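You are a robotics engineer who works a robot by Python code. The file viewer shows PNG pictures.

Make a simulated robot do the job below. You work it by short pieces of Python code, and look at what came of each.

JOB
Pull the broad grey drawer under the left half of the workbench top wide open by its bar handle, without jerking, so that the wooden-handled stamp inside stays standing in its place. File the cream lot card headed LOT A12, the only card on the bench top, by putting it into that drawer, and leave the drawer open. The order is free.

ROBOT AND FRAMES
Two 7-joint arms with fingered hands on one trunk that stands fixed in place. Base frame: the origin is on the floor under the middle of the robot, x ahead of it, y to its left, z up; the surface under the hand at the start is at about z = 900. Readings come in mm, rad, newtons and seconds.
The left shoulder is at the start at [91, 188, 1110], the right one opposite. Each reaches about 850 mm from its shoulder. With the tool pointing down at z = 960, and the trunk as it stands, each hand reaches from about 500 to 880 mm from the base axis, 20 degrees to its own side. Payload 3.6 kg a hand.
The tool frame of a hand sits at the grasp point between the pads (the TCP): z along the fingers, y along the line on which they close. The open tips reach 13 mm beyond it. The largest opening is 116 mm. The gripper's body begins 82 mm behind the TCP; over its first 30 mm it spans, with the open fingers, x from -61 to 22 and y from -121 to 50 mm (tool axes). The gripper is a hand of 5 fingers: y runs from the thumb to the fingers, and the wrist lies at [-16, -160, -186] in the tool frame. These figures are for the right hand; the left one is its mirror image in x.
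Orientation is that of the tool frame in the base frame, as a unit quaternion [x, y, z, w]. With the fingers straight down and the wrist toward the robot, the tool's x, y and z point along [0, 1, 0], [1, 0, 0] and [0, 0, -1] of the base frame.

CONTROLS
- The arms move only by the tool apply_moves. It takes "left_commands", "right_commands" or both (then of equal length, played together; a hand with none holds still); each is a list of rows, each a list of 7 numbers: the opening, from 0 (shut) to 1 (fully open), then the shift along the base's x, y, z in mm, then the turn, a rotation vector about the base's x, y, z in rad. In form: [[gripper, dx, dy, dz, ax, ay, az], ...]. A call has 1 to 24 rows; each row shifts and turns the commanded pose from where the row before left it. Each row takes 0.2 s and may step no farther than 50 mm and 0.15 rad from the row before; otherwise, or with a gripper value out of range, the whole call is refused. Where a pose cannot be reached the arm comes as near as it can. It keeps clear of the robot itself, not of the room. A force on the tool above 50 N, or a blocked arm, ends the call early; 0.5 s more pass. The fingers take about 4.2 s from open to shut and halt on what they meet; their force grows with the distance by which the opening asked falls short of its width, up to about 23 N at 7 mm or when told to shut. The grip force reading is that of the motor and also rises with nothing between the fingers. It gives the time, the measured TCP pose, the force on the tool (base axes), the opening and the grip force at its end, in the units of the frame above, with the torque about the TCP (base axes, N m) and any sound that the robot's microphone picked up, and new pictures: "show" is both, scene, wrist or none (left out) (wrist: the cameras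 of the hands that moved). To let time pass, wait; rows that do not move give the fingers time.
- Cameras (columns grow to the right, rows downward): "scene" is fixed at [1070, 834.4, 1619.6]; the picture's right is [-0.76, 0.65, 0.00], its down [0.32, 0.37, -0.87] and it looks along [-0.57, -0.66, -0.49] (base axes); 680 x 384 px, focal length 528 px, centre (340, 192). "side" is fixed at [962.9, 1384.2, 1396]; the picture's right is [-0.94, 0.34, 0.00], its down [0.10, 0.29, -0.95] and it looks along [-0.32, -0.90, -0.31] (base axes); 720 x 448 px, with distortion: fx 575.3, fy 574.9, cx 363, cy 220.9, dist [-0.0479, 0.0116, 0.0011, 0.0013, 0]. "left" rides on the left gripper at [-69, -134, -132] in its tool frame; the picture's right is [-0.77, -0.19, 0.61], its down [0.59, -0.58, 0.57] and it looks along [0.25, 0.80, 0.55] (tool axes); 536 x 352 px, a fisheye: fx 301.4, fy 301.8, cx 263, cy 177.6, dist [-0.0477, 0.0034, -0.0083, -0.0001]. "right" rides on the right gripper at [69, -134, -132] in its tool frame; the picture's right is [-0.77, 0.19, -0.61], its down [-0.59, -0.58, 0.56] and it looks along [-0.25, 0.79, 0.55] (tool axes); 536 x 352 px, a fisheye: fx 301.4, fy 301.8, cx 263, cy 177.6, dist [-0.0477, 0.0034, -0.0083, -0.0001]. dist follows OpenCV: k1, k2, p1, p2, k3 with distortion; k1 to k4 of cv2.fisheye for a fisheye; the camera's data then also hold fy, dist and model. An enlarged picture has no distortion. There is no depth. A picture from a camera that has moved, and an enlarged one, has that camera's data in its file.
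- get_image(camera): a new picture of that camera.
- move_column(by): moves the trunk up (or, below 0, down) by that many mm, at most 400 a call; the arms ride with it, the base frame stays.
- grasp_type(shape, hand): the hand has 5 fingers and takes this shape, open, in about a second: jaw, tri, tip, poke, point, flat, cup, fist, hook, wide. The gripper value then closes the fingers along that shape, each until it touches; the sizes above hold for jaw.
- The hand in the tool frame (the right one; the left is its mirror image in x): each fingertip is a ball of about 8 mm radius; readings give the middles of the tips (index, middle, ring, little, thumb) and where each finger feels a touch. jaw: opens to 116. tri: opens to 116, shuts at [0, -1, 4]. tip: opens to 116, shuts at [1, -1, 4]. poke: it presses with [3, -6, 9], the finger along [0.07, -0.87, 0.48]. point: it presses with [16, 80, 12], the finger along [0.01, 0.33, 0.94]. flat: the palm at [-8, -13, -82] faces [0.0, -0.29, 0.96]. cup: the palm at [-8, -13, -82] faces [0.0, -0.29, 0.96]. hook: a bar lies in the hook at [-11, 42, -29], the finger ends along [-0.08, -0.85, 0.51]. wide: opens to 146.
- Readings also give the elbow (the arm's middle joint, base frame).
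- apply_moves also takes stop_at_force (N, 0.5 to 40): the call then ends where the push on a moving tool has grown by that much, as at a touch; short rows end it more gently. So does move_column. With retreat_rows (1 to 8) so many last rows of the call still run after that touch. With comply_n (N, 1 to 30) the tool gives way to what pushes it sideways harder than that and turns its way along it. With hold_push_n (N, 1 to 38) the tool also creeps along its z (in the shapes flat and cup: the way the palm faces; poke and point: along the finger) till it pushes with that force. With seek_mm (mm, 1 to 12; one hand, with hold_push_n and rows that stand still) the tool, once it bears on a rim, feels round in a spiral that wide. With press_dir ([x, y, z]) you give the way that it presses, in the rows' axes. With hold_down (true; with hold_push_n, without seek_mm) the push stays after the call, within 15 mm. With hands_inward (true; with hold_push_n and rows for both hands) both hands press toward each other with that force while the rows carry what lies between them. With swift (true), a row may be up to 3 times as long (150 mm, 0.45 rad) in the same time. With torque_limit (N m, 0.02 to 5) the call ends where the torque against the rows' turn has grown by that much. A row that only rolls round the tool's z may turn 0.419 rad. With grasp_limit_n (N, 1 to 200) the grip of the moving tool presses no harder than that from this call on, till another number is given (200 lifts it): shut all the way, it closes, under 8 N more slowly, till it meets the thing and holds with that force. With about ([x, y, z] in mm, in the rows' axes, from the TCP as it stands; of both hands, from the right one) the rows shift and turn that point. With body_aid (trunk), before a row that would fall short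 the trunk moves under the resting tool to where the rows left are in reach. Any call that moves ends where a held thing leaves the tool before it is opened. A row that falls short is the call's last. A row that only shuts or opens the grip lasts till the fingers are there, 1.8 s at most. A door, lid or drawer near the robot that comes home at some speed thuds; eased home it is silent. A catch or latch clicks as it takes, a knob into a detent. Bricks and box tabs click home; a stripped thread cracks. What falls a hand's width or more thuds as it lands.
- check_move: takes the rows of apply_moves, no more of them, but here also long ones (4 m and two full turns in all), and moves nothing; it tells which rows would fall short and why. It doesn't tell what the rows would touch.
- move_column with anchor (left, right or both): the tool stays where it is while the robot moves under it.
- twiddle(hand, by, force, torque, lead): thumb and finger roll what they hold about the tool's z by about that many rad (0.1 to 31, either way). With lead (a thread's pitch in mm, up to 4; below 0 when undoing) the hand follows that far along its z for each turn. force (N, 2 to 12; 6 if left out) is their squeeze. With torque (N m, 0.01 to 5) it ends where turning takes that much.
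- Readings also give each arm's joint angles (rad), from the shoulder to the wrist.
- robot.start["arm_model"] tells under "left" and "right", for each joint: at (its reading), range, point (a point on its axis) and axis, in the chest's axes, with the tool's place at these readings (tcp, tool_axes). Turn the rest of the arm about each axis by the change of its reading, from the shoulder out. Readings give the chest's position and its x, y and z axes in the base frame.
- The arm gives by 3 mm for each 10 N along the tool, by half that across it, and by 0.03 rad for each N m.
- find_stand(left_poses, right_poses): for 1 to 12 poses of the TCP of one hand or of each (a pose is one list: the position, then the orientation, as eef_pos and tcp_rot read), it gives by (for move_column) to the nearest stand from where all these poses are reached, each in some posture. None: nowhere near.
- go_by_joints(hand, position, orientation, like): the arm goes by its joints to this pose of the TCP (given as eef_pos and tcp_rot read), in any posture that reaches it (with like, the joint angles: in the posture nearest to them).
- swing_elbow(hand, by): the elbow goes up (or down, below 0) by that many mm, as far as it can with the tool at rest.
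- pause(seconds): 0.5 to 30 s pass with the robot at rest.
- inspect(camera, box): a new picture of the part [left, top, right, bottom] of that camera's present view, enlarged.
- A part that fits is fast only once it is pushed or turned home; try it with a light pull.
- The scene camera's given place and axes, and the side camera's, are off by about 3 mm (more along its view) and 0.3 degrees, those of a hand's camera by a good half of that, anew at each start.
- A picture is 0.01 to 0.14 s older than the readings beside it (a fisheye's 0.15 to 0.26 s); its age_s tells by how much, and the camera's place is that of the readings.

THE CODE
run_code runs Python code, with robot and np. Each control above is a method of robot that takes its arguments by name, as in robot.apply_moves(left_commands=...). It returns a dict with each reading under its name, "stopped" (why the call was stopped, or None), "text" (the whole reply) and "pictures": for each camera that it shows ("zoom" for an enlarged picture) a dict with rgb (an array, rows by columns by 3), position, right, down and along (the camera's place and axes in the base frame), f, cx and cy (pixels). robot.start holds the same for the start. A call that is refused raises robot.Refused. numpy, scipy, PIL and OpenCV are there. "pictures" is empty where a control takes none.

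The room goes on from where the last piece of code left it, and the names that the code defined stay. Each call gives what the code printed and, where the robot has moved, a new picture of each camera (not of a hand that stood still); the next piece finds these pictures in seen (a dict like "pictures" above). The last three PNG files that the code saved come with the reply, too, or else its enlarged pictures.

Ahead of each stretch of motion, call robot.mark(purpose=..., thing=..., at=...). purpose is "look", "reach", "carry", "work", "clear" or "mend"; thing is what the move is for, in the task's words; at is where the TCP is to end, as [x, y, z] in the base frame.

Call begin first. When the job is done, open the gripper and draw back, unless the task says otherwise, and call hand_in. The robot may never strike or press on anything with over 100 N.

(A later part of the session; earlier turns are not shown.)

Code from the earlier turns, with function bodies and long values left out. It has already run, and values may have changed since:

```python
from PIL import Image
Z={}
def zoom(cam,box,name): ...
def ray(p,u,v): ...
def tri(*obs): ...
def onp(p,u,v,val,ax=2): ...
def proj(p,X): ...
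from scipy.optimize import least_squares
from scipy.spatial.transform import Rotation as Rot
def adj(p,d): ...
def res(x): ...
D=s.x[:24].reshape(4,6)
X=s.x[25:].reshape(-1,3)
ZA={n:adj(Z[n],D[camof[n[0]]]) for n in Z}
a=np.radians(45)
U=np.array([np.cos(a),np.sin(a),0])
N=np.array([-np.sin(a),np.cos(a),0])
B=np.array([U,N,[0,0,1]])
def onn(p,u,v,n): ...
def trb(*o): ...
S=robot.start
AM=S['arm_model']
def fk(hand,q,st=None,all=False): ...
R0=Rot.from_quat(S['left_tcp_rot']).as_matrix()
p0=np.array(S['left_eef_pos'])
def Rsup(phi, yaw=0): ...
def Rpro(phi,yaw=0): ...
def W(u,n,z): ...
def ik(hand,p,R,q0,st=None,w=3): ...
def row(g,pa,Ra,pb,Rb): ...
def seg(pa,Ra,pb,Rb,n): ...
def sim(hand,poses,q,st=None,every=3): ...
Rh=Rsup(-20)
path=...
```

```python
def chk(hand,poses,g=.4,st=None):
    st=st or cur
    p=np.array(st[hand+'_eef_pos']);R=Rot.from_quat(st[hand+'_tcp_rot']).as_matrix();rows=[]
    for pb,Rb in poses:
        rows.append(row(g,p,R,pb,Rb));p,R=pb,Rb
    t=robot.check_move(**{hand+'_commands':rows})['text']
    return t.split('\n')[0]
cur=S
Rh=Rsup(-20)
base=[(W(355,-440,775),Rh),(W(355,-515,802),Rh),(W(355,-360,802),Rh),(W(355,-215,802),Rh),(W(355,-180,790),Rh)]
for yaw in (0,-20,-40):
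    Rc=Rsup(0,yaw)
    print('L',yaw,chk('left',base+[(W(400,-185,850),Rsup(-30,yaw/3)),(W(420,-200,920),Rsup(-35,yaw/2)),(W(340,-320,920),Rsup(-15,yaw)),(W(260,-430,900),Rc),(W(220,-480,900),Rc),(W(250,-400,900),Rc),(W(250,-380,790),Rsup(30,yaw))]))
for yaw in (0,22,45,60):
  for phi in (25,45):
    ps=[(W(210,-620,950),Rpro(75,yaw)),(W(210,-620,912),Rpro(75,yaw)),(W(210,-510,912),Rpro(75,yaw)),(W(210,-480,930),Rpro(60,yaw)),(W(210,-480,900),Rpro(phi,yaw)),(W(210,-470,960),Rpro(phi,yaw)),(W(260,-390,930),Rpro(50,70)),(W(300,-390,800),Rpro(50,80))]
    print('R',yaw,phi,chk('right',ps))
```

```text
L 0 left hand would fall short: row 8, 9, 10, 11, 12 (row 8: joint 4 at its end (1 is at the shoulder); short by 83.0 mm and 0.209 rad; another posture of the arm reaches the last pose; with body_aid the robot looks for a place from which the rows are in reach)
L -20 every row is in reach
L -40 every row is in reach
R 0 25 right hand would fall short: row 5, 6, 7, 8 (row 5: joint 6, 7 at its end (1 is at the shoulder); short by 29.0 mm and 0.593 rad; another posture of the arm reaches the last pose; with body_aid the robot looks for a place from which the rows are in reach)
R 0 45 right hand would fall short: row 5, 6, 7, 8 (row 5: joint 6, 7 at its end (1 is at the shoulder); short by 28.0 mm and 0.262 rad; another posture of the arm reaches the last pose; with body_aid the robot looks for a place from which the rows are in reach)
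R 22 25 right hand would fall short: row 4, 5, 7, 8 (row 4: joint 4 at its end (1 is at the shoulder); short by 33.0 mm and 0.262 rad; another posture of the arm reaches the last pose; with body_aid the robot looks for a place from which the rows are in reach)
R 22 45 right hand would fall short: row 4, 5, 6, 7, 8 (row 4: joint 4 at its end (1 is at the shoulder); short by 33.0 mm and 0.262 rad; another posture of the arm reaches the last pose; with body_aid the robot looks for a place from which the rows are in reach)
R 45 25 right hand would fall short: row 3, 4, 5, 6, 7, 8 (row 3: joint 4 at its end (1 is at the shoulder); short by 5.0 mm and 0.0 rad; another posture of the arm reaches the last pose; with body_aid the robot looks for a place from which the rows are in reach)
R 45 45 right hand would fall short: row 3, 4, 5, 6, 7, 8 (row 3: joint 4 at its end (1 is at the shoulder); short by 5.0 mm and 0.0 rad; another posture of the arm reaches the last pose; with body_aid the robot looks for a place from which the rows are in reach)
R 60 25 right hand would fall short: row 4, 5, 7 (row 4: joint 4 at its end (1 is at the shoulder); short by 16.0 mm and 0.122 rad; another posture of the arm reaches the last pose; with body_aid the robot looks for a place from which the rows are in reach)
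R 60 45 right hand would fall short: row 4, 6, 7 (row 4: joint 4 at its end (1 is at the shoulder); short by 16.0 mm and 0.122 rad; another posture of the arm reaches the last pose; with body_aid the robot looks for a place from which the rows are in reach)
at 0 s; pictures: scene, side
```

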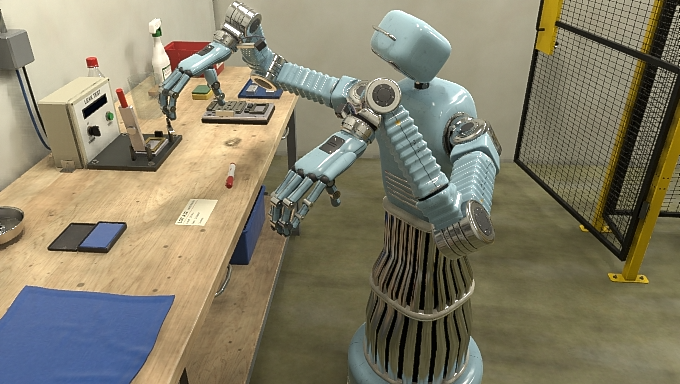

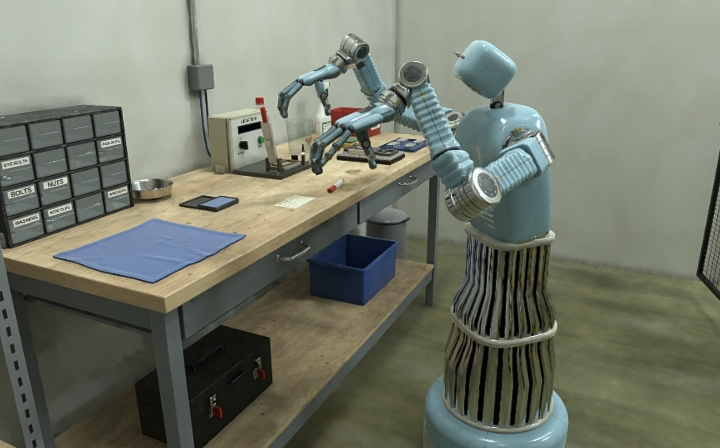

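```python
def stand(h):
    st=dict(S);st['chest position']=list(np.array(S['chest position'])+[0,0,h]);return st
def poly(p,R,keys,n=6):
    out=[]
    for pb,Rb in keys:
        out+=seg(p,R,pb,Rb,n);p,R=pb,Rb
    return out
pr0=np.array(S['right_eef_pos'])
for h in (0,100,170):
  for yaw in (-30,):
    Rc=Rsup(0,yaw);print('h',h,'yaw',yaw)
    keys=base+[(W(400,-185,850),Rsup(-30,yaw/3)),(W(420,-200,920),Rsup(-35,yaw/2)),(W(340,-320,920),Rsup(-15,yaw)),(W(280,-430,900),Rc),(W(250,-480,900),Rc),(W(260,-400,900),Rc),(W(270,-380,790),Rsup(30,yaw))]
    sim('left',poly(p0+[0,0,h],R0,keys,12),S['left_joint angles'],stand(h),12)
    for yw in (0,30):
        print('right',yw)
        sim('right',poly(pr0+[0,0,h],R0,[(W(200,-630,912),Rpro(85,yw)),(W(200,-510,912),Rpro(85,yw))],12),S['right_joint angles'],stand(h),12)
```

```text
h 0 yaw -30
11 [ 355. -440.  775.] [ 0.2  -0.27 -0.04  1.86  0.47 -1.09  2.3 ] 0.0 elb [148.  -1. 800.] wr [ 339. -210.  862.]
23 [ 355. -515.  802.] [ 0.42 -0.34 -0.02  1.67  0.35 -1.05  2.39] 0.0 elb [170. -60. 820.] wr [ 339. -285.  889.]
35 [ 355. -360.  802.] [ 0.04 -0.21 -0.02  2.15  0.57 -1.26  2.31] 0.0 elb [131.  48. 793.] wr [ 339. -130.  889.]
47 [ 355. -215.  802.] [-0.28 -0.05  0.18  2.39  0.95 -1.32  2.19] 0.0 elb [101. 157. 806.] wr [339.  15. 889.]
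59 [ 355. -180.  790.] [-0.37 -0.02  0.25  2.38  1.08 -1.3   2.1 ] 0.0 elb [ 89. 183. 816.] wr [339.  50. 877.]
71 [ 400. -185.  850.] [-0.14  0.17  0.42  2.23  1.45 -1.41  2.09] 0.0 elb [183. 182. 800.] wr [426.  56. 895.]
83 [ 420. -200.  920.] [ 0.04  0.28  0.48  2.2   1.59 -1.47  2.23] 0.0 elb [248. 164. 802.] wr [468.  40. 944.]
95 [ 340. -320.  920.] [ 0.45  0.37  0.04  2.2   1.26 -1.63  2.6 ] 0.0 elb [346.  69. 827.] wr [ 437. -120. 1026.]
107 [ 280. -430.  900.] [ 0.78  0.23 -0.32  1.99  0.91 -1.71  2.84] 0.0 elb [359. -47. 864.] wr [ 359. -260. 1060.]
119 [ 250. -480.  900.] [ 0.87  0.13 -0.4   1.85  0.83 -1.64  2.86] 0.0 elb [343. -86. 877.] wr [ 329. -310. 1060.]
131 [ 260. -400.  900.] [ 0.71  0.23 -0.33  2.13  0.91 -1.75  2.9 ] 0.0 elb [351. -30. 852.] wr [ 339. -230. 1060.]
143 [ 270. -380.  790.] [ 0.84  0.24 -0.61  1.9   0.76 -1.98  2.98] 0.0 elb [361. -61. 874.] wr [ 297. -301. 1022.]
right 0
11 [ 200. -630.  912.] [ 1.    1.1  -0.71  2.04  0.44 -1.9   1.56] 0.0 elb [ -97. -499. 1032.] wr [ 184. -454. 1084.]
23 [ 200. -510.  912.] [ 1.57  1.14 -1.42  2.35  0.83 -2.01  2.24] 0.0 elb [ -40. -508. 1142.] wr [ 184. -334. 1084.]
right 30
11 [ 200. -630.  912.] [ 0.66  1.29 -0.39  2.14  0.59 -1.34  1.14] 0.0 elb [-187. -478. 1034.] wr [  98. -486. 1084.]
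23 [ 200. -510.  912.] [ 0.72  1.17 -0.5   2.5   0.48 -1.74  1.35] 0.0 elb [-156. -482. 1008.] wr [  98. -366. 1084.]
h 100 yaw -30
11 [ 355. -440.  775.] [ 0.18 -0.27  0.04  1.54  0.65 -0.85  2.  ] 0.0 elb [147.   4. 899.] wr [ 339. -210.  862.]
23 [ 355. -515.  802.] [ 0.4  -0.34  0.07  1.37  0.52 -0.8   2.11] 0.0 elb [168. -53. 917.] wr [ 339. -285.  889.]
35 [ 355. -360.  802.] [-0.02 -0.22  0.03  1.85  0.71 -1.02  2.02] 0.0 elb [119.  59. 894.] wr [ 339. -130.  889.]
47 [ 355. -215.  802.] [-0.32 -0.06  0.15  2.07  1.05 -1.12  1.87] 0.0 elb [ 90. 162. 910.] wr [339.  15. 889.]
59 [ 355. -180.  790.] [-0.38 -0.02  0.2   2.04  1.16 -1.12  1.78] 0.0 elb [ 85. 183. 918.] wr [339.  50. 877.]
71 [ 400. -185.  850.] [-0.18  0.15  0.32  1.93  1.48 -1.29  1.75] 0.0 elb [168. 187. 903.] wr [426.  56. 895.]
83 [ 420. -200.  920.] [-0.06  0.24  0.36  1.96  1.59 -1.37  1.88] 0.0 elb [217. 178. 901.] wr [468.  40. 944.]
95 [ 340. -320.  920.] [ 0.26  0.29 -0.01  2.04  1.17 -1.5   2.29] 0.0 elb [293. 100. 904.] wr [ 437. -120. 1026.]
107 [ 280. -430.  900.] [ 0.56  0.13 -0.33  1.87  0.76 -1.57  2.57] 0.0 elb [304. -12. 922.] wr [ 359. -260. 1060.]
119 [ 250. -480.  900.] [ 0.65  0.04 -0.39  1.73  0.68 -1.5   2.61] 0.0 elb [292. -53. 933.] wr [ 329. -310. 1060.]
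131 [ 260. -400.  900.] [ 0.47  0.15 -0.35  2.01  0.74 -1.6   2.61] 0.0 elb [292.  13. 910.] wr [ 339. -230. 1060.]
143 [ 270. -380.  790.] [ 0.62  0.14 -0.59  1.74  0.49 -1.8   2.73] 0.0 elb [307. -28. 928.] wr [ 297. -301. 1022.]
right 0
11 [ 200. -630.  912.] [ 0.81  0.99 -0.76  1.95  0.22 -1.76  1.62] 0.0 elb [-105. -478. 1074.] wr [ 184. -454. 1084.]
23 [ 200. -510.  912.] [ 1.22  1.01 -1.37  2.25  0.48 -2.01  2.2 ] 0.0 elb [ -44. -503. 1144.] wr [ 184. -334. 1084.]
right 30
11 [ 200. -630.  912.] [ 0.49  1.13 -0.46  2.05  0.32 -1.2   1.16] 0.0 elb [-190. -455. 1072.] wr [  98. -486. 1084.]
23 [ 200. -510.  912.] [ 0.45  1.01 -0.57  2.39  0.12 -1.57  1.28] 0.0 elb [-178. -438. 1034.] wr [  98. -366. 1084.]
h 170 yaw -30
11 [ 355. -440.  775.] [ 0.25 -0.24  0.09  1.23  0.88 -0.69  1.73] 0.0 elb [168.  -2. 968.] wr [ 339. -210.  862.]
23 [ 355. -515.  802.] [ 0.46 -0.29  0.12  1.06  0.76 -0.61  1.84] 0.0 elb [191. -57. 988.] wr [ 339. -285.  889.]
35 [ 355. -360.  802.] [ 0.01 -0.2   0.07  1.58  0.87 -0.87  1.79] 0.0 elb [131.  58. 962.] wr [ 339. -130.  889.]
47 [ 355. -215.  802.] [-0.28 -0.05  0.16  1.8   1.16 -1.    1.64] 0.0 elb [101. 155. 975.] wr [339.  15. 889.]
59 [ 355. -180.  790.] [-0.32 -0.02  0.2   1.77  1.26 -1.02  1.55] 0.0 elb [ 98. 173. 980.] wr [339.  50. 877.]
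71 [ 400. -185.  850.] [-0.15  0.15  0.28  1.67  1.53 -1.24  1.51] 0.0 elb [174. 177. 969.] wr [426.  56. 895.]
83 [ 420. -200.  920.] [-0.06  0.23  0.31  1.73  1.62 -1.33  1.64] 0.0 elb [212. 174. 969.] wr [468.  40. 944.]
95 [ 340. -320.  920.] [ 0.19  0.25 -0.04  1.88  1.14 -1.4   2.07] 0.0 elb [268. 107. 966.] wr [ 437. -120. 1026.]
107 [ 280. -430.  900.] [ 0.46  0.07 -0.31  1.73  0.69 -1.43  2.39] 0.0 elb [272.   3. 977.] wr [ 359. -260. 1060.]
119 [ 250. -480.  900.] [ 0.55 -0.02 -0.36  1.59  0.61 -1.37  2.43] 0.0 elb [262. -38. 988.] wr [ 329. -310. 1060.]
131 [ 260. -400.  900.] [ 0.35  0.09 -0.34  1.87  0.67 -1.46  2.41] 0.0 elb [257.  31. 967.] wr [ 339. -230. 1060.]
143 [ 270. -380.  790.] [ 0.51  0.06 -0.55  1.57  0.35 -1.63  2.57] 0.0 elb [271. -16. 982.] wr [ 297. -301. 1022.]
right 0
11 [ 200. -630.  912.] [ 0.71  0.9  -0.79  1.83  0.08 -1.64  1.65] 0.0 elb [-105. -458. 1105.] wr [ 184. -454. 1084.]
23 [ 200. -510.  912.] [ 0.66  0.76 -0.91  2.1  -0.07 -1.98  1.74] 0.0 elb [ -88. -433. 1069.] wr [ 184. -334. 1084.]
right 30
11 [ 200. -630.  912.] [ 0.41  1.   -0.5   1.92  0.16 -1.08  1.16] 0.0 elb [-186. -432. 1100.] wr [  98. -486. 1084.]
23 [ 200. -510.  912.] [ 0.31  0.88 -0.6   2.25 -0.08 -1.4   1.25] 0.0 elb [-189. -399. 1062.] wr [  98. -366. 1084.]
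at 0 s; pictures: none, as the robot has not moved
```

```python
for nm,a_,b_ in [('lever top',(120,90),(260,98)),('base corner',(155,171),(279,180)),('base corner2',(183,140),(311,168))]:
    X_,e=tri((S['pictures']['scene'],*a_),(S['pictures']['side'],*b_));print(nm,B@X_,e)
robot.mark(purpose='reach',thing='bar handle of the grey drawer',at=[float(v) for v in W(355,-512,800)])
cur=robot.move_column(by=140,anchor='both');print(cur['text'])
```

```text
lever top [ 137.655 -789.588 1205.791] [8.9, 8.9]
base corner [  15.827 -805.898  914.287] [1.8, 1.8]
base corner2 [-194.935 -795.815  917.542] [1.7, 1.7]
time_s: 2.8
left_eef_pos: [573.2, 170.9, 1106.8]
left_tcp_rot: [0.707, 0.707, -0.001, 0.0]
left_ft_force: [-0.2, 1.0, -0.4]
left_moment: [0.01, 0.0, 0.04]
left_finger_gap: 116.0
left_grip_force: 0.1
left_shape: jaw
left_fingertips: [[-8.7, 66.2, 5.5], [10.1, 65.4, 4.5], [28.5, 65.8, 0.3], [43.7, 65.6, -20.4], [-0.5, -66.7, 4.3]]
left_joint angles: [0.864, 0.81, -0.321, 2.046, 0.637, -1.695, 0.764]
left_elbow: [276.3, 377.2, 1122.5]
right_eef_pos: [538.4, -309.6, 1166.2]
right_tcp_rot: [0.707, 0.707, -0.001, 0.0]
right_ft_force: [0.2, -0.1, 0.4]
right_moment: [-0.02, -0.02, 0.03]
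right_finger_gap: 115.9
right_grip_force: 0.0
right_shape: jaw
right_fingertips: [[9.5, 65.9, 5.4], [-10.2, 65.3, 5.0], [-28.2, 65.8, -0.4], [-44.2, 66.0, -20.0], [-0.1, -66.6, 4.2]]
right_joint angles: [0.74, 1.45, -0.237, 2.016, 1.171, -1.307, 0.709]
right_elbow: [162.3, -486.8, 1244.1]
trunk travel left (down, up): [-435.0, 328.0]
chest position: [18.1, -1.0, 1239.8]
chest axes: [[0.9982, 0.0, -0.0602], [0.0, 1.0, 0.0001], [0.0602, -0.0001, 0.9982]]
at 3 s; pictures: scene, side
```

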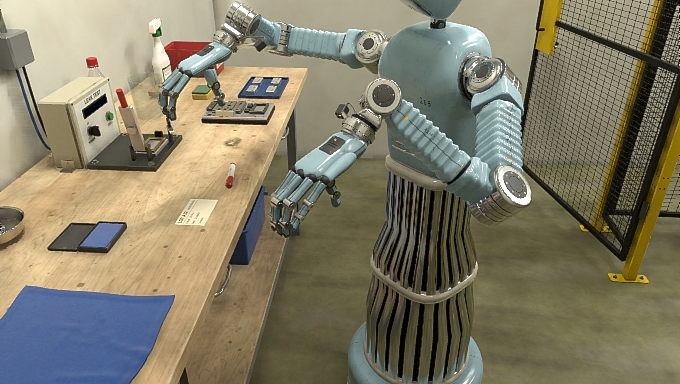

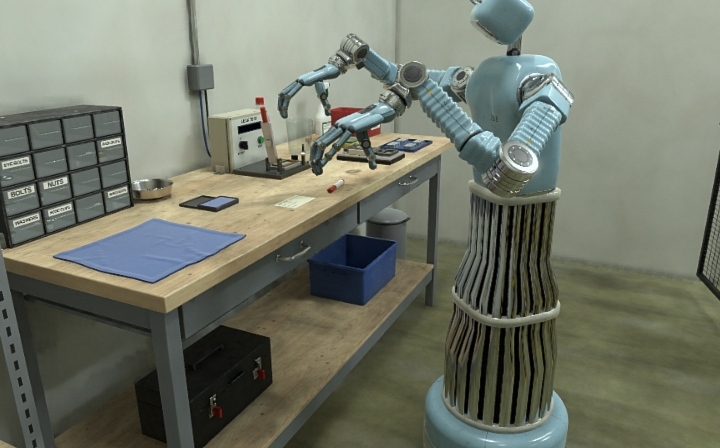

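```python
def pose(hand,st=None):
    st=st or cur
    return np.array(st[hand+'_eef_pos'],float),Rot.from_quat(st[hand+'_tcp_rot']).as_matrix()
def ease(n,k=3):
    w=np.ones(n)
    for i in range(min(k,n//2)):w[i]=w[-1-i]=(i+1)/(min(k,n//2)+1)
    return np.cumsum(w)/w.sum()
def line(pa,Ra,pb,Rb,n,k=3):
    rv=Rot.from_matrix(Rb@Ra.T).as_rotvec()
    return [(pa+(pb-pa)*t,Rot.from_rotvec(rv*t).as_matrix()@Ra) for t in ease(n,k)]
def rows_of(p,R,path,g):
    g=np.broadcast_to(g,len(path));out=[]
    for (pb,Rb),gi in zip(path,g):
        out.append(row(float(gi),p,R,pb,Rb));p,R=pb,Rb
    return out
def handpts(hand,g):
    L=lambda a,b:np.array(a)*(1-g)+np.array(b)*g
    P_=[L([9,8,5,8],[9,66,5,8]),L([-10,8,4,8],[-10,66,4,8]),L([-28,9,0,8],[-28,67,0,8]),L([-44,11,-17,8],[-44,66,-20,8]),L([0,-9,3,9],[0,-67,4,9]),
     L([9,35,-8,10],[9,78,-19,10]),L([-28,35,-10,10],[-28,78,-19,10]),L([9,55,-40,11],[9,74,-61,11]),L([-28,50,-40,11],[-28,66,-58,11]),L([-48,35,-50,11],[-48,45,-58,11]),
     [9,17,-92,14],[-48,0,-92,14],L([0,-16,-21,13],[0,-61,-19,13]),L([0,-28,-48,15],[0,-48,-51,15]),[0,-40,-78,18],[69,-134,-132,22],[-16,-118,-150,45],[-16,-160,-186,48]]
    P_=np.array(P_,float)
    if hand=='left':P_[:,0]*=-1
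    return P_
def balls(hand,p,R,g):
    H=handpts(hand,g);return (H[:,:3]@R.T+p)@B.T,H[:,3]
def clear(hand,p,R,g,box):
    Q,r=balls(hand,p,R,g);lo,hi=np.array(box[0]),np.array(box[1])
    return float((np.linalg.norm(np.maximum(0,np.maximum(lo-Q,Q-hi)),axis=1)-r).min())
TOP=([-1100,-1250,860],[900,-493,900.3])
def rep(r,hands=('left',)):
    print('t',r['time_s'],'stopped',r['stopped'])
    for h in hands:
        p,R=pose(h,r);print(h,'unz',(B@p).round(1),'z',(B@R[:,2]),'y',(B@R[:,1]),'F',(B@np.array(r[h+'_ft_force'])).round(1),'M',r[h+'_moment'],'gap',r[h+'_finger_gap'],'grip',r[h+'_grip_force'])
        print('  q',r[h+'_joint angles'],'elb',(B@np.array(r[h+'_elbow'])).round(0));print('  tips',((np.array(r[h+'_fingertips'])@R.T+p)@B.T).round(1).tolist())
    for k in r:
        if k not in S:print('  ',k,r[k])
Rh=Rsup(-15);pl,Rl=pose('left')
Hc=W(354,-510,799.5)
pre=Hc-50*Rh[:,2]
path=line(pl,Rl,pre,Rh,22,2);gs=np.linspace(1,.36,23)[1:]
print([round(clear('left',p,R,g,TOP)) for (p,R),g in zip(path,gs)])
rowsL=rows_of(pl,Rl,path,gs);print(max(np.linalg.norm(r[4:]) for r in rowsL))
print(robot.check_move(left_commands=rowsL)['text'])
for yaw in (-10,-20,-30):
    Rc=Rsup(0,yaw)
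    print(yaw,chk('left',[(pre,Rh),(Hc,Rh),(Hc+170*N,Rh),(Hc+340*N,Rh),(Hc+375*N,Rh),(W(360,-150,940),Rsup(-25,yaw/2)),(W(300,-320,920),Rsup(-10,yaw)),(W(230,-430,900),Rc),(W(215,-478,900),Rc),(W(240,-400,900),Rc),(W(250,-380,785),Rsup(30,yaw))]))
print(chk('right',[(W(210,-634,950),Rpro(90,90)),(W(210,-634,912),Rpro(90,90)),(W(210,-510,912),Rpro(90,90)),(W(120,-600,1050),Rpro(90,70))]))
```

```text
[241, 230, 213, 196, 180, 163, 147, 132, 118, 105, 94, 85, 78, 70, 63, 59, 59, 52, 44, 41, 44, 47]
0.1334919245607136
every row is in reach
left fingertips at the last pose, as now bent (base frame): [[599.0, -85.0, 725.0], [586.0, -99.0, 725.0], [569.0, -108.0, 724.0], [544.0, -106.0, 719.0], [568.0, -67.0, 854.0]]
-10 every row is in reach
-20 every row is in reach
-30 every row is in reach
every row is in reach
at 3 s; pictures: scene, side
```

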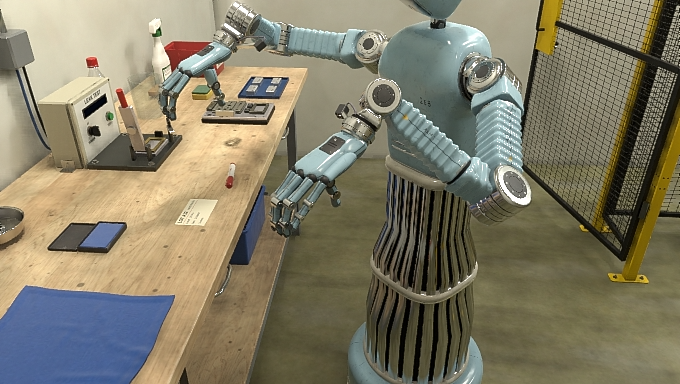

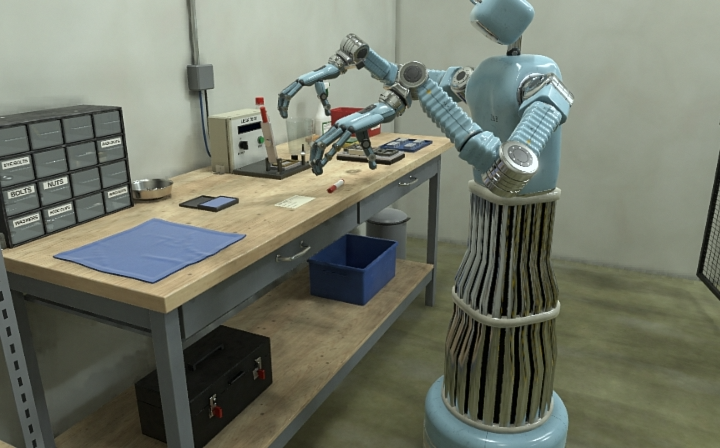

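```python
robot.mark(purpose='reach',thing='bar handle of the grey drawer',at=[float(v) for v in Hc])
cur=robot.apply_moves(left_commands=rowsL);rep(cur)
cmdL=(pre,Rh)
def zoom(cam,box,name):
    r=robot.inspect(camera=cam,box=[int(b) for b in box])
    p=r['pictures']['zoom']; Z[name]=p
    ZA[name]=adj(p,D[{'side':0,'scene':1}[cam]]) if cam in('side','scene') else p
    Image.fromarray(np.array(p['rgb']).astype('uint8')).save(name+'.png')
    return p
zoom('side',[260,215,380,295],'s7');zoom('scene',[195,235,315,325],'c7');zoom('left',[180,130,400,350],'l7');
```

```text
t 7.7 stopped None
left unz [ 353.4 -461.3  785.7] z [-0.001 -0.966  0.259] y [ 0.002 -0.259 -0.966] F [-0.1  0.1 -0.2] M [-0.02, -0.01, 0.0] gap 39.8 grip 0.1
  q [0.325, 0.012, -0.333, 1.255, 0.681, -0.604, 2.433] elb [230.  23. 946.]
  tips [[361.5, -473.6, 760.8], [343.7, -472.3, 758.0], [326.7, -467.8, 756.1], [309.7, -453.3, 749.3], [353.8, -459.8, 811.1]]
   left joints allow a turn about the tool's z of [0.175, -0.698]
at 8 s; pictures: scene, left, side, s7.png, c7.png, l7.png
```

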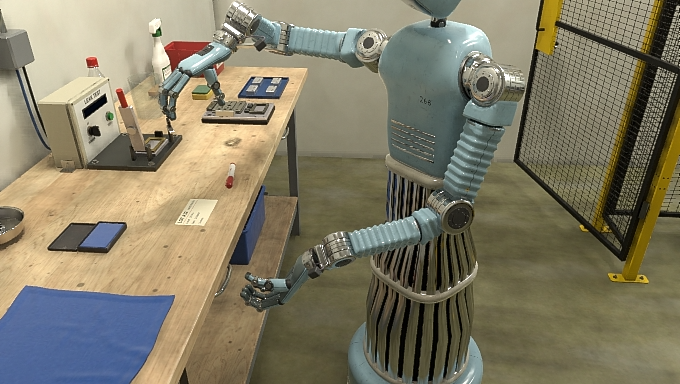

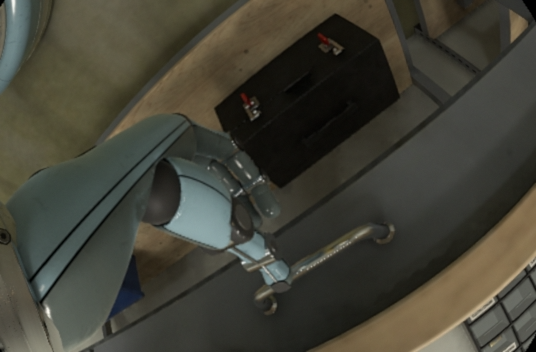

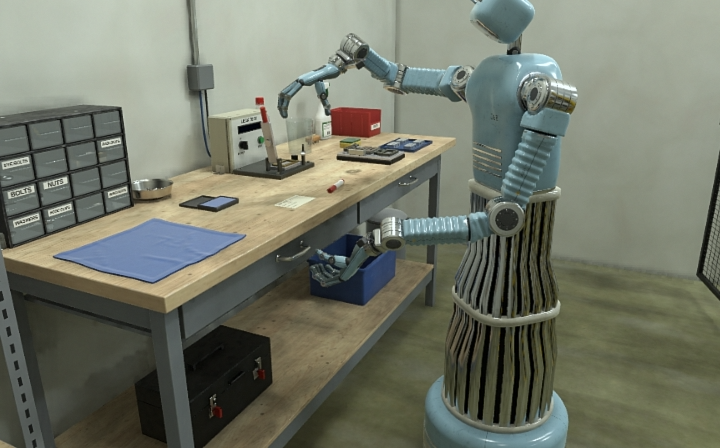

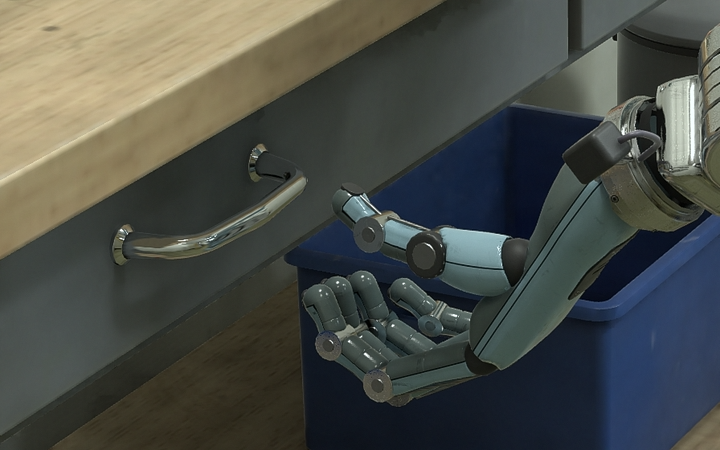

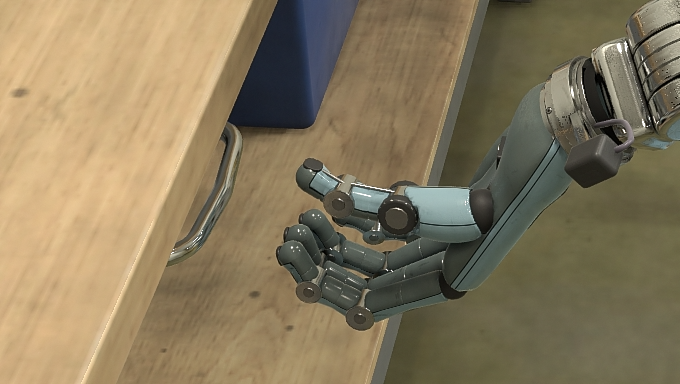

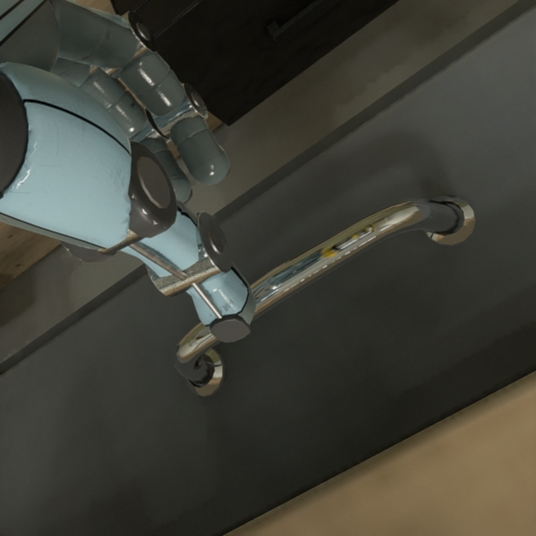

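```python
print(trb(('l7',450,221),('s2',231,251)),trb(('l7',206,373),('s2',411,142)))
print(onn('l7',275,286,-510),proj(ZA['l7'],Hc))
for nm in('s7','c7','l7'):
    print(nm,proj(ZA[nm],W(361.5,-473.6,760.8)),proj(ZA[nm],W(353.8,-459.8,811.1)))
print('bench lower edge',onn('l7',228,536,-495),onn('l7',536,374,-495),'drawer bottom',onn('l7',536,8,-550),onn('l7',0,370,-550))
pl,Rl=pose('left')
for nm,o in [('DIP',(('s7',328,346),('c7',308,292))),('PIP',(('s7',378,386),('c7',359,318))),('MCP',(('s7',478,360),('c7',452,285))),('th2',(('s7',368,234),('c7',337,203))),('th1',(('s7',425,255),('c7',397,216)))]:
    X_,e=trb(*o);print(nm,Rl.T@(B.T@X_-pl),e)
print(cur['left_fingertips'])
```

```text
(array([ 416.853, -551.914,  799.45 ]), [1.8, 1.8]) (array([ 290.241, -550.265,  800.252]), [1.8, 1.8])
[ 351.541 -510.     800.99 ] [278.54  279.133]
s7 [317.975 300.104] [347.108 206.189]
c7 [289.897 253.651] [309.23  177.314]
l7 [206.931 158.857] [222.286 284.412]
bench lower edge [ 307.456 -495.     864.971] [ 412.344 -495.     865.009] drawer bottom [ 497.855 -550.     745.616] [ 166.083 -550.     740.153]
DIP [-18.619  42.434 -10.428] [0.0, 0.0]
PIP [-20.803  49.756 -42.694] [0.2, 0.2]
MCP [-14.682  14.188 -88.945] [0.5, 0.5]
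th2 [-12.057 -22.072 -14.315] [0.2, 0.2]
th1 [-17.261 -28.158 -48.86 ] [0.0, 0.0]
[[-8.0, 27.2, 5.4], [9.8, 29.6, 3.4], [26.8, 30.2, -1.4], [43.8, 33.0, -17.1], [-0.4, -24.9, 5.1]]
at 8 s; pictures: none, as the robot has not moved
```

```python
Hc=W(354,-510.5,800.3)
tgt=Hc+2.5*Rh[:,2]
path=line(cmdL[0],Rh,tgt,Rh,5,2)
rows=rows_of(*cmdL,path,[.36,.36,.33,.29,.25])+[[0,0,0,0,0,0,0]]
cur=robot.apply_moves(left_commands=rows);cmdL=(tgt,Rh);rep(cur)
zoom('side',[260,215,350,290],'s8');zoom('left',[180,130,400,350],'l8');
```

```text
t 11.2 stopped None
left unz [ 355.  -514.3  801.5] z [-0.006 -0.967  0.256] y [ 0.004 -0.256 -0.967] F [ 0.6 -1.1  2.3] M [0.07, -0.05, 0.0] gap 6.5 grip 23.1
  q [0.494, -0.021, -0.377, 1.082, 0.654, -0.55, 2.529] elb [252. -23. 969.]
  tips [[363.0, -521.1, 790.4], [344.4, -521.2, 790.4], [327.7, -517.5, 786.6], [311.8, -500.1, 784.4], [355.1, -515.9, 809.7]]
   left_touch [[-9.7, 9.4, 2.4], [10.2, 8.8, 0.2], [27.0, 9.0, -0.3], None, [-0.1, -2.3, 0.1]]
   left joints allow a turn about the tool's z of [0.349, -0.524]
at 11 s; pictures: scene, left, side, s8.png, l8.png
```

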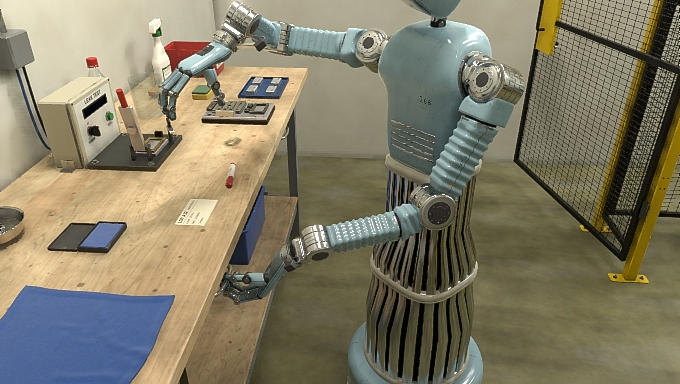

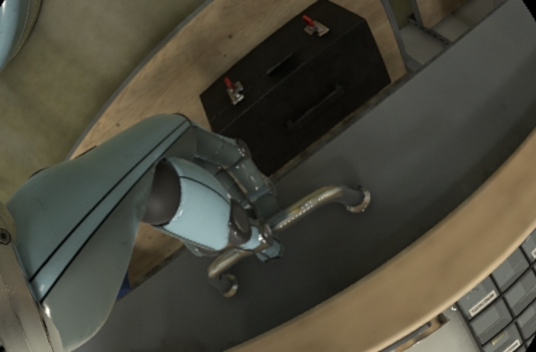

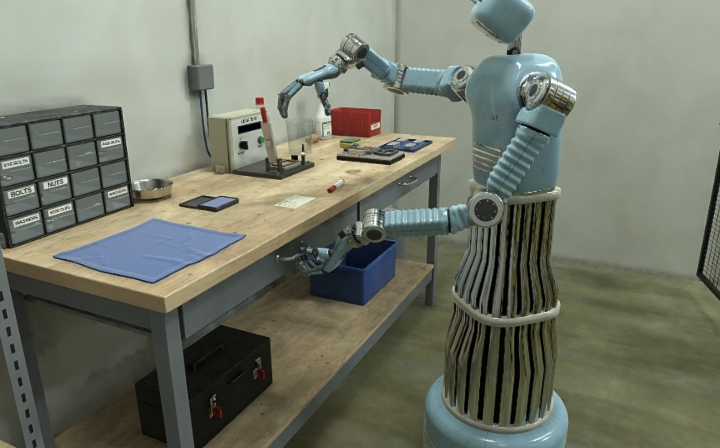

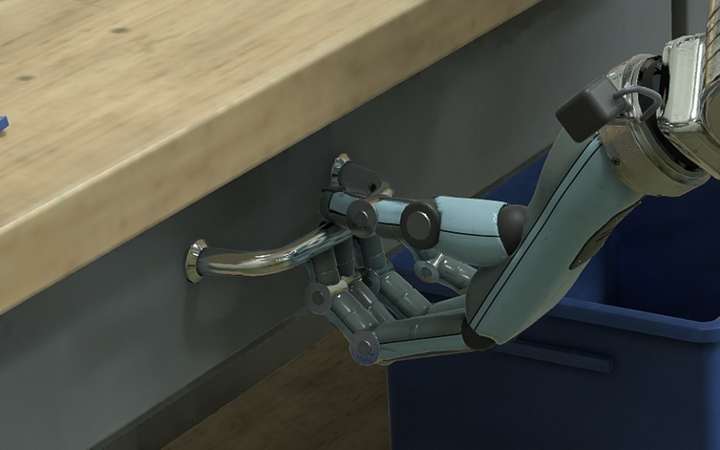

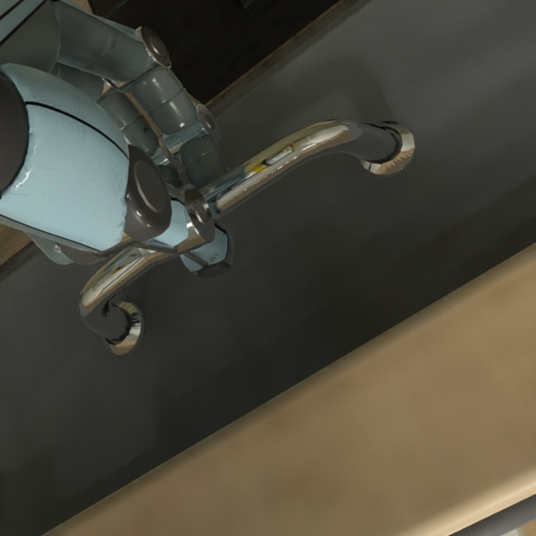

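```python
robot.mark(purpose='work',thing='broad grey drawer, pulled open by its bar handle',at=[float(v) for v in tgt+300*N])
steps=[1,2,3,4,5]+[20]*9+[4,3,2,1]
rows=[[0]+[float(v) for v in s_*N]+[0,0,0] for s_ in steps]
cur=robot.apply_moves(left_commands=rows,stop_at_force=22);rep(cur);print(sum(steps))
zoom('scene',[170,170,400,384],'c9');zoom('side',[170,190,480,380],'s9');
```

```text
t 20.5 stopped None
left unz [ 355.  -313.2  802.5] z [-0.004 -0.967  0.256] y [-0.001 -0.256 -0.967] F [ 2.5 -5.4  0.4] M [0.04, 0.01, -0.04] gap 4.9 grip 23.4
  q [-0.035, 0.323, -0.37, 1.766, 0.801, -0.672, 2.485] elb [224. 174. 941.]
  tips [[363.8, -319.8, 792.0], [345.5, -321.6, 792.3], [327.6, -316.5, 787.8], [311.4, -298.6, 789.8], [355.0, -314.3, 811.3]]
   left_touch [[-10.7, 7.1, 2.5], [9.7, 8.7, 2.7], [28.3, 9.2, -0.5], None, [-0.1, -2.4, -0.8]]
   left joints allow a turn about the tool's z of [0.698, -1.222]
205
at 21 s; pictures: scene, left, side, c9.png, s9.png
```

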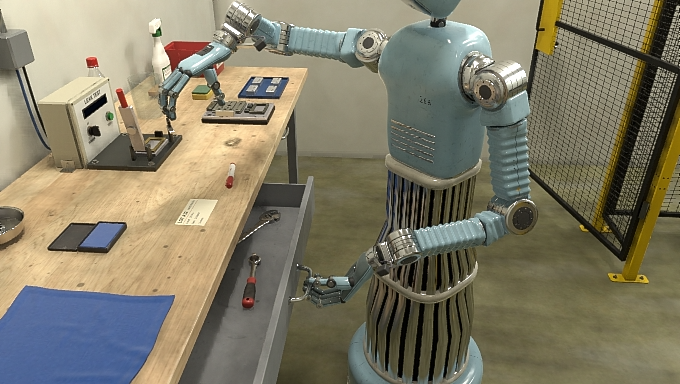

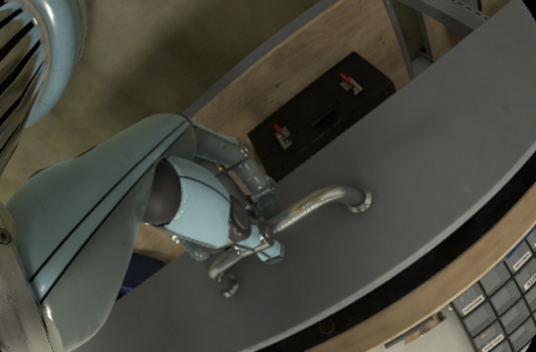

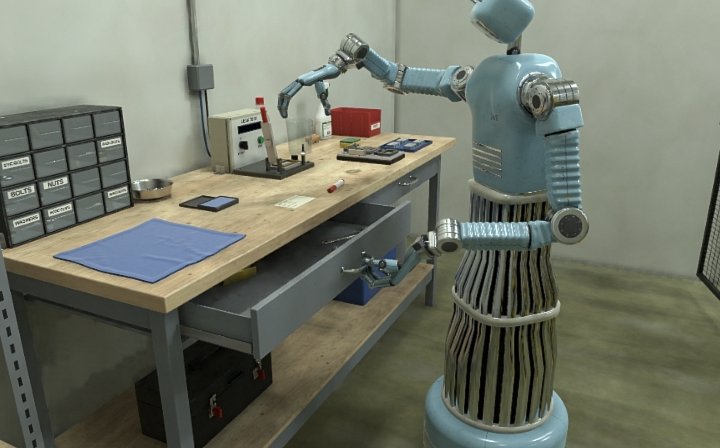

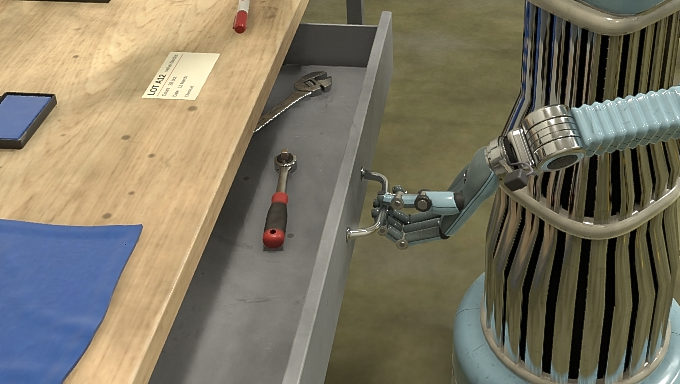

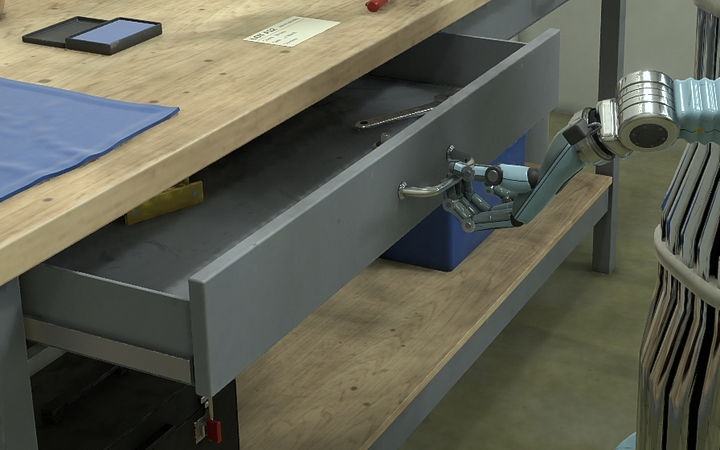

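```python
cmdL=(tgt+205*N,Rh)
def bright(name,g=.5):
    a=np.array(Z[name]['rgb'])/255.;Image.fromarray((255*a**g).astype('uint8')).save(name+'.png')
zoom('left',[280,280,380,352],'l10');bright('l10')
zoom('side',[190,230,310,320],'s10');bright('s10',.7)
print('front top corners',trb(('c9',391,13),('s9',559,30)),onn('s9',203,281,-350),onn('s9',210,396,-350))
sc=adj(seen['scene'],D[1]);sd=adj(seen['side'],D[0])
for u,v in[(369,265),(372,250),(366,320),(385,215)]:
    o,d=ray(sc,u,v);t=-(o[:2]@d[:2])/(d[:2]@d[:2]);print(B@(o+t*d))
for u,v in[(452,292),(462,255),(445,360)]:
    o,d=ray(sd,u,v);t=-(o[:2]@d[:2])/(d[:2]@d[:2]);print(B@(o+t*d))
print(chk('left',[(cmdL[0]+k*N,Rh) for k in(50,100,150,180)],0))
```

```text
front top corners (array([ -82.505, -349.703,  858.306]), [0.5, 0.5]) [ 796.974 -350.     857.764] [ 797.255 -350.     741.889]
[   0.481 -168.803  594.102]
[  -0.452 -161.19   652.155]
[   0.911 -172.092  361.912]
[  -3.607 -126.431  780.467]
[  43.431 -154.967  617.11 ]
[  34.987 -132.147  743.435]
[  47.24  -164.643  370.368]
every row is in reach
at 21 s; pictures: scene, side, l10.png, s10.png
```

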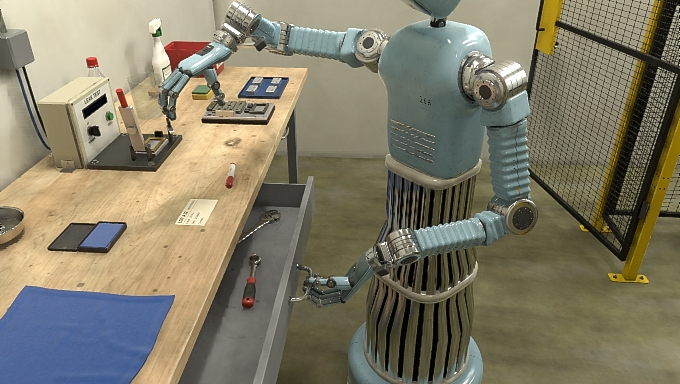

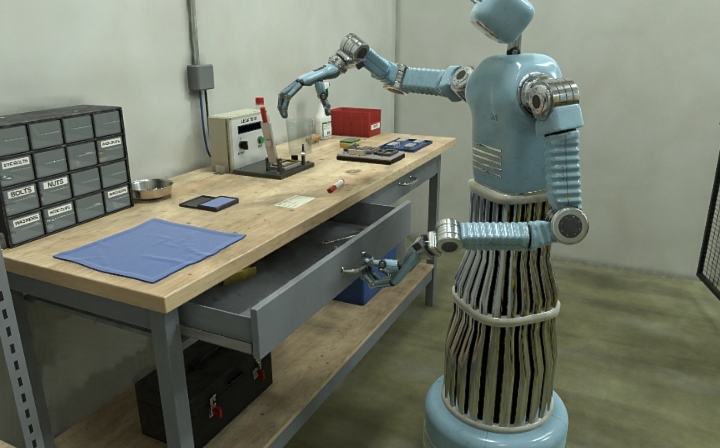

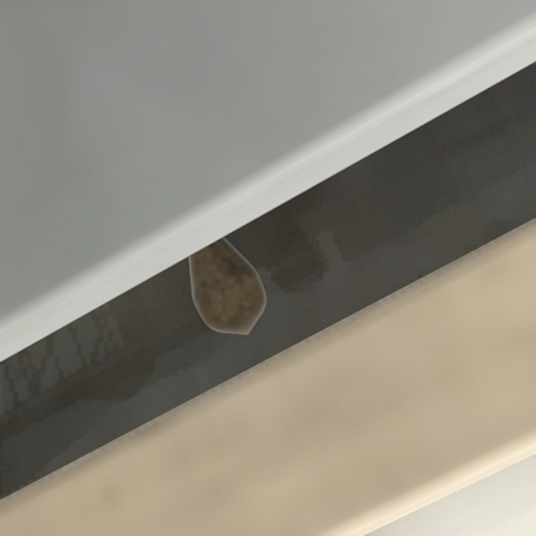

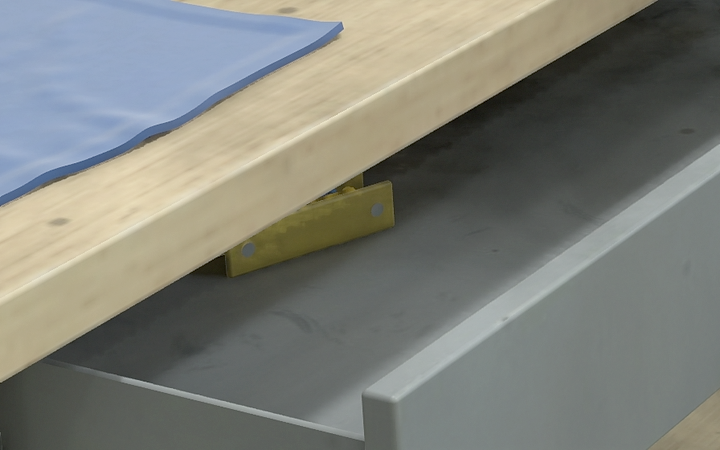

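```python
robot.mark(purpose='work',thing='broad grey drawer, pulled open by its bar handle',at=[float(v) for v in cmdL[0]+155*N])
steps=[1,2,3,4]+[15]*9+[4,3,2,1]
dirn=N+0.004*U
rows=[[0]+[float(v) for v in s_*dirn]+[0,0,0] for s_ in steps]
cur=robot.apply_moves(left_commands=rows,stop_at_force=7);rep(cur);print(sum(steps))
zoom('scene',[170,170,420,384],'c11');zoom('side',[170,190,500,400],'s11');
```

```text
t 27.9 stopped None
left unz [ 355.2 -156.5  802.6] z [-0.004 -0.966  0.259] y [ 0.002 -0.259 -0.966] F [ 3.2 -4.7 -0.7] M [0.06, -0.05, -0.02] gap 6.5 grip 23.0
  q [-0.367, 0.67, -0.319, 1.957, 1.25, -0.482, 2.19] elb [ 222.  315. 1008.]
  tips [[362.6, -163.1, 792.6], [346.5, -163.1, 791.9], [328.1, -159.7, 788.5], [311.6, -141.9, 789.7], [355.2, -157.5, 811.4]]
   left_touch [[-8.1, 8.4, 1.0], [8.6, 7.8, 0.6], [26.3, 9.1, 0.2], None, [-0.9, -3.2, -0.9]]
   left joints allow a turn about the tool's z of [2.094, -1.571]
155
at 28 s; pictures: scene, left, side, c11.png, s11.png
```

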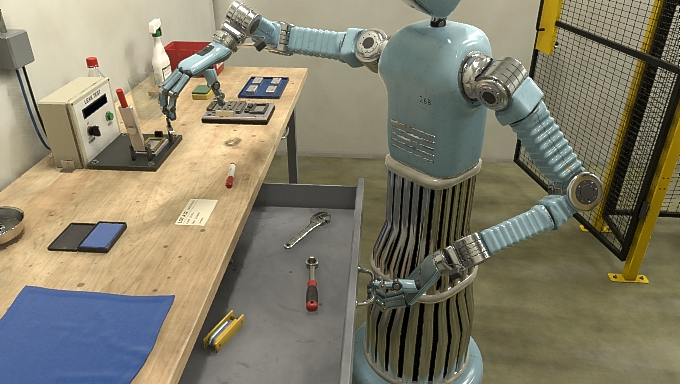

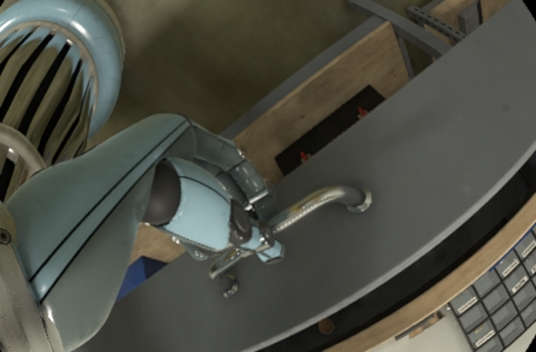

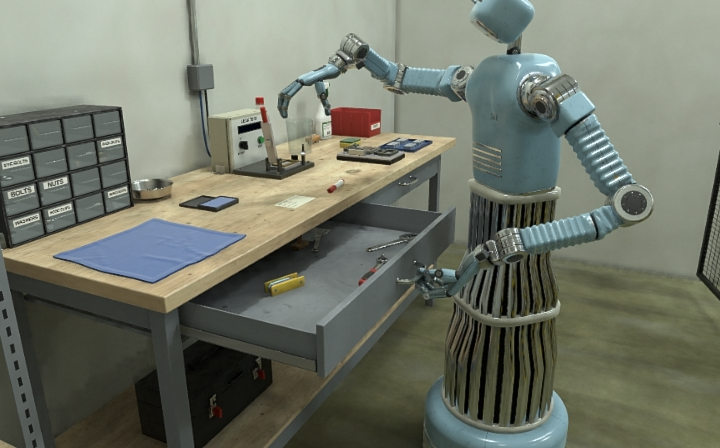

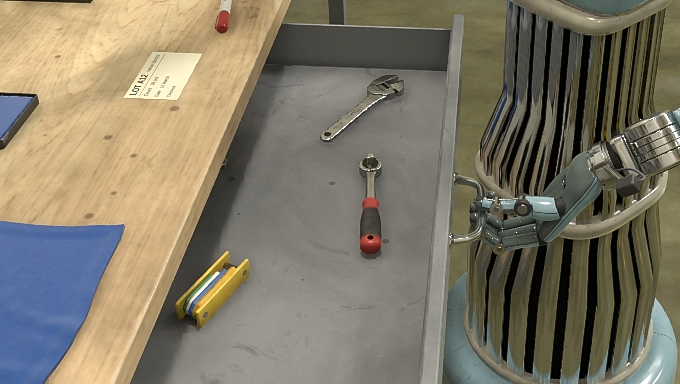

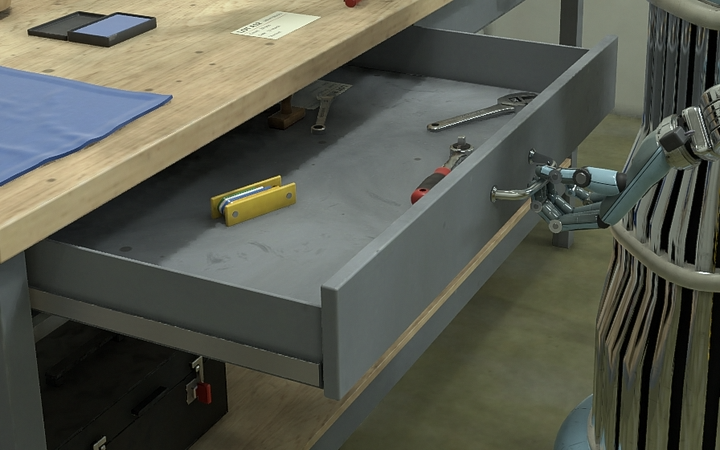

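```python
cmdL=(cmdL[0]+155*dirn,Rh)
zoom('scene',[335,150,425,280],'c12');zoom('side',[270,205,360,265],'s12');bright('s12',.6)
zoom('left',[180,150,536,352],'l12');bright('l12',.45)
print('bench back',B@onp(sc,215,63,900),B@onp(sc,5,188,900),B@onp(ZA['r2'],445,187,900))
print(cur['chest position'],cur['chest axes'])
```

```text
bench back [-1149.151  -956.944   900.   ] [  127.94  -1192.768   900.   ] [  902.412 -1068.936   900.   ]
[18.1, -0.3, 1242.3] [[0.9983, 0.0, -0.059], [0.0, 1.0, 0.0002], [0.059, -0.0002, 0.9983]]
at 28 s; pictures: c12.png, s12.png, l12.png
```

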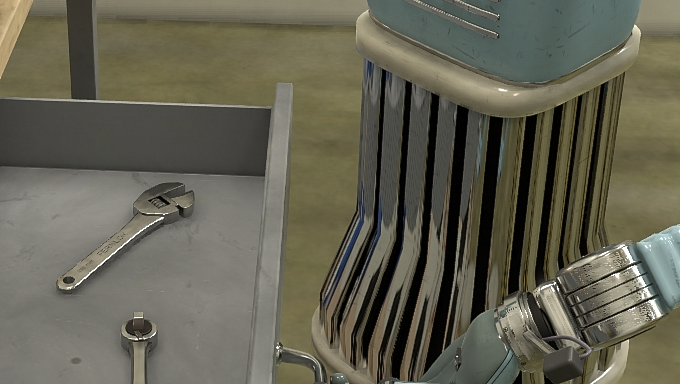

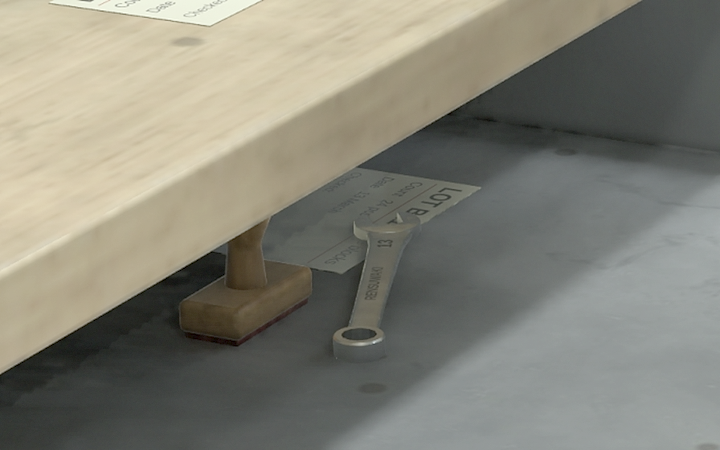

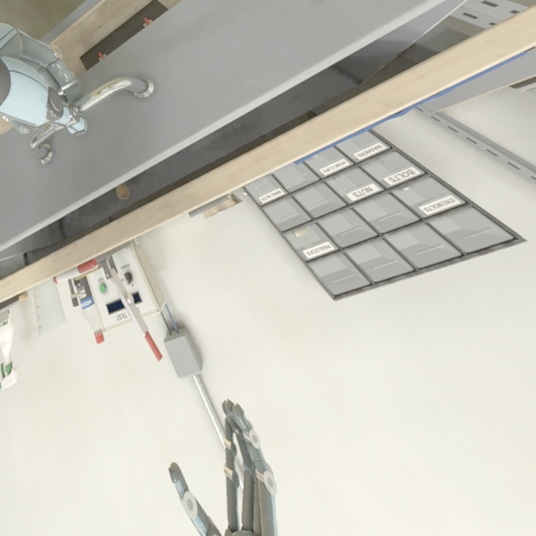

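```python
def onu(p,u,v,uu):
    if isinstance(p,str):p=ZA[p]
    o,d=ray(p,u,v);return B@(o+d*(uu-o@U)/(d@U))
for uv in [(356,35),(363,70),(360,140),(357,210),(340,250),(322,292),(312,330)]:
    print(uv,onu('c12',*uv,-30),onu('c12',*uv,20))
print('face',B@onp(ZA['c12'],293,84,858),B@onp(ZA['c12'],277,84,858))
print('wrench hole',trb(('c12',69,281),('s11',435,127)),'knot',trb(('c11',231,180),('s12',373,388)))
zoom('left',[420,180,536,290],'l13');bright('l13',.4)
```

```text
(356, 35) [ -30.    -132.457  944.83 ] [  20.    -133.637  969.315]
(363, 70) [ -30.    -123.827  906.574] [  20.    -125.321  932.449]
(360, 140) [ -30.    -123.104  826.475] [  20.    -124.624  855.258]
(357, 210) [ -30.    -122.343  742.185] [  20.    -123.89   774.028]
(340, 250) [ -30.    -138.003  691.17 ] [  20.    -138.982  724.865]
(322, 292) [ -30.    -155.157  635.802] [  20.    -155.513  671.508]
(312, 330) [ -30.    -164.331  584.441] [  20.    -164.354  622.012]
face [ -86.534 -193.845  858.   ] [ -85.237 -210.444  858.   ]
wrench hole (array([ 134.272, -399.167,  751.943]), [0.8, 0.8]) knot (array([ 250.701, -524.437,  747.123]), [1.0, 1.0])
at 28 s; pictures: l13.png
```

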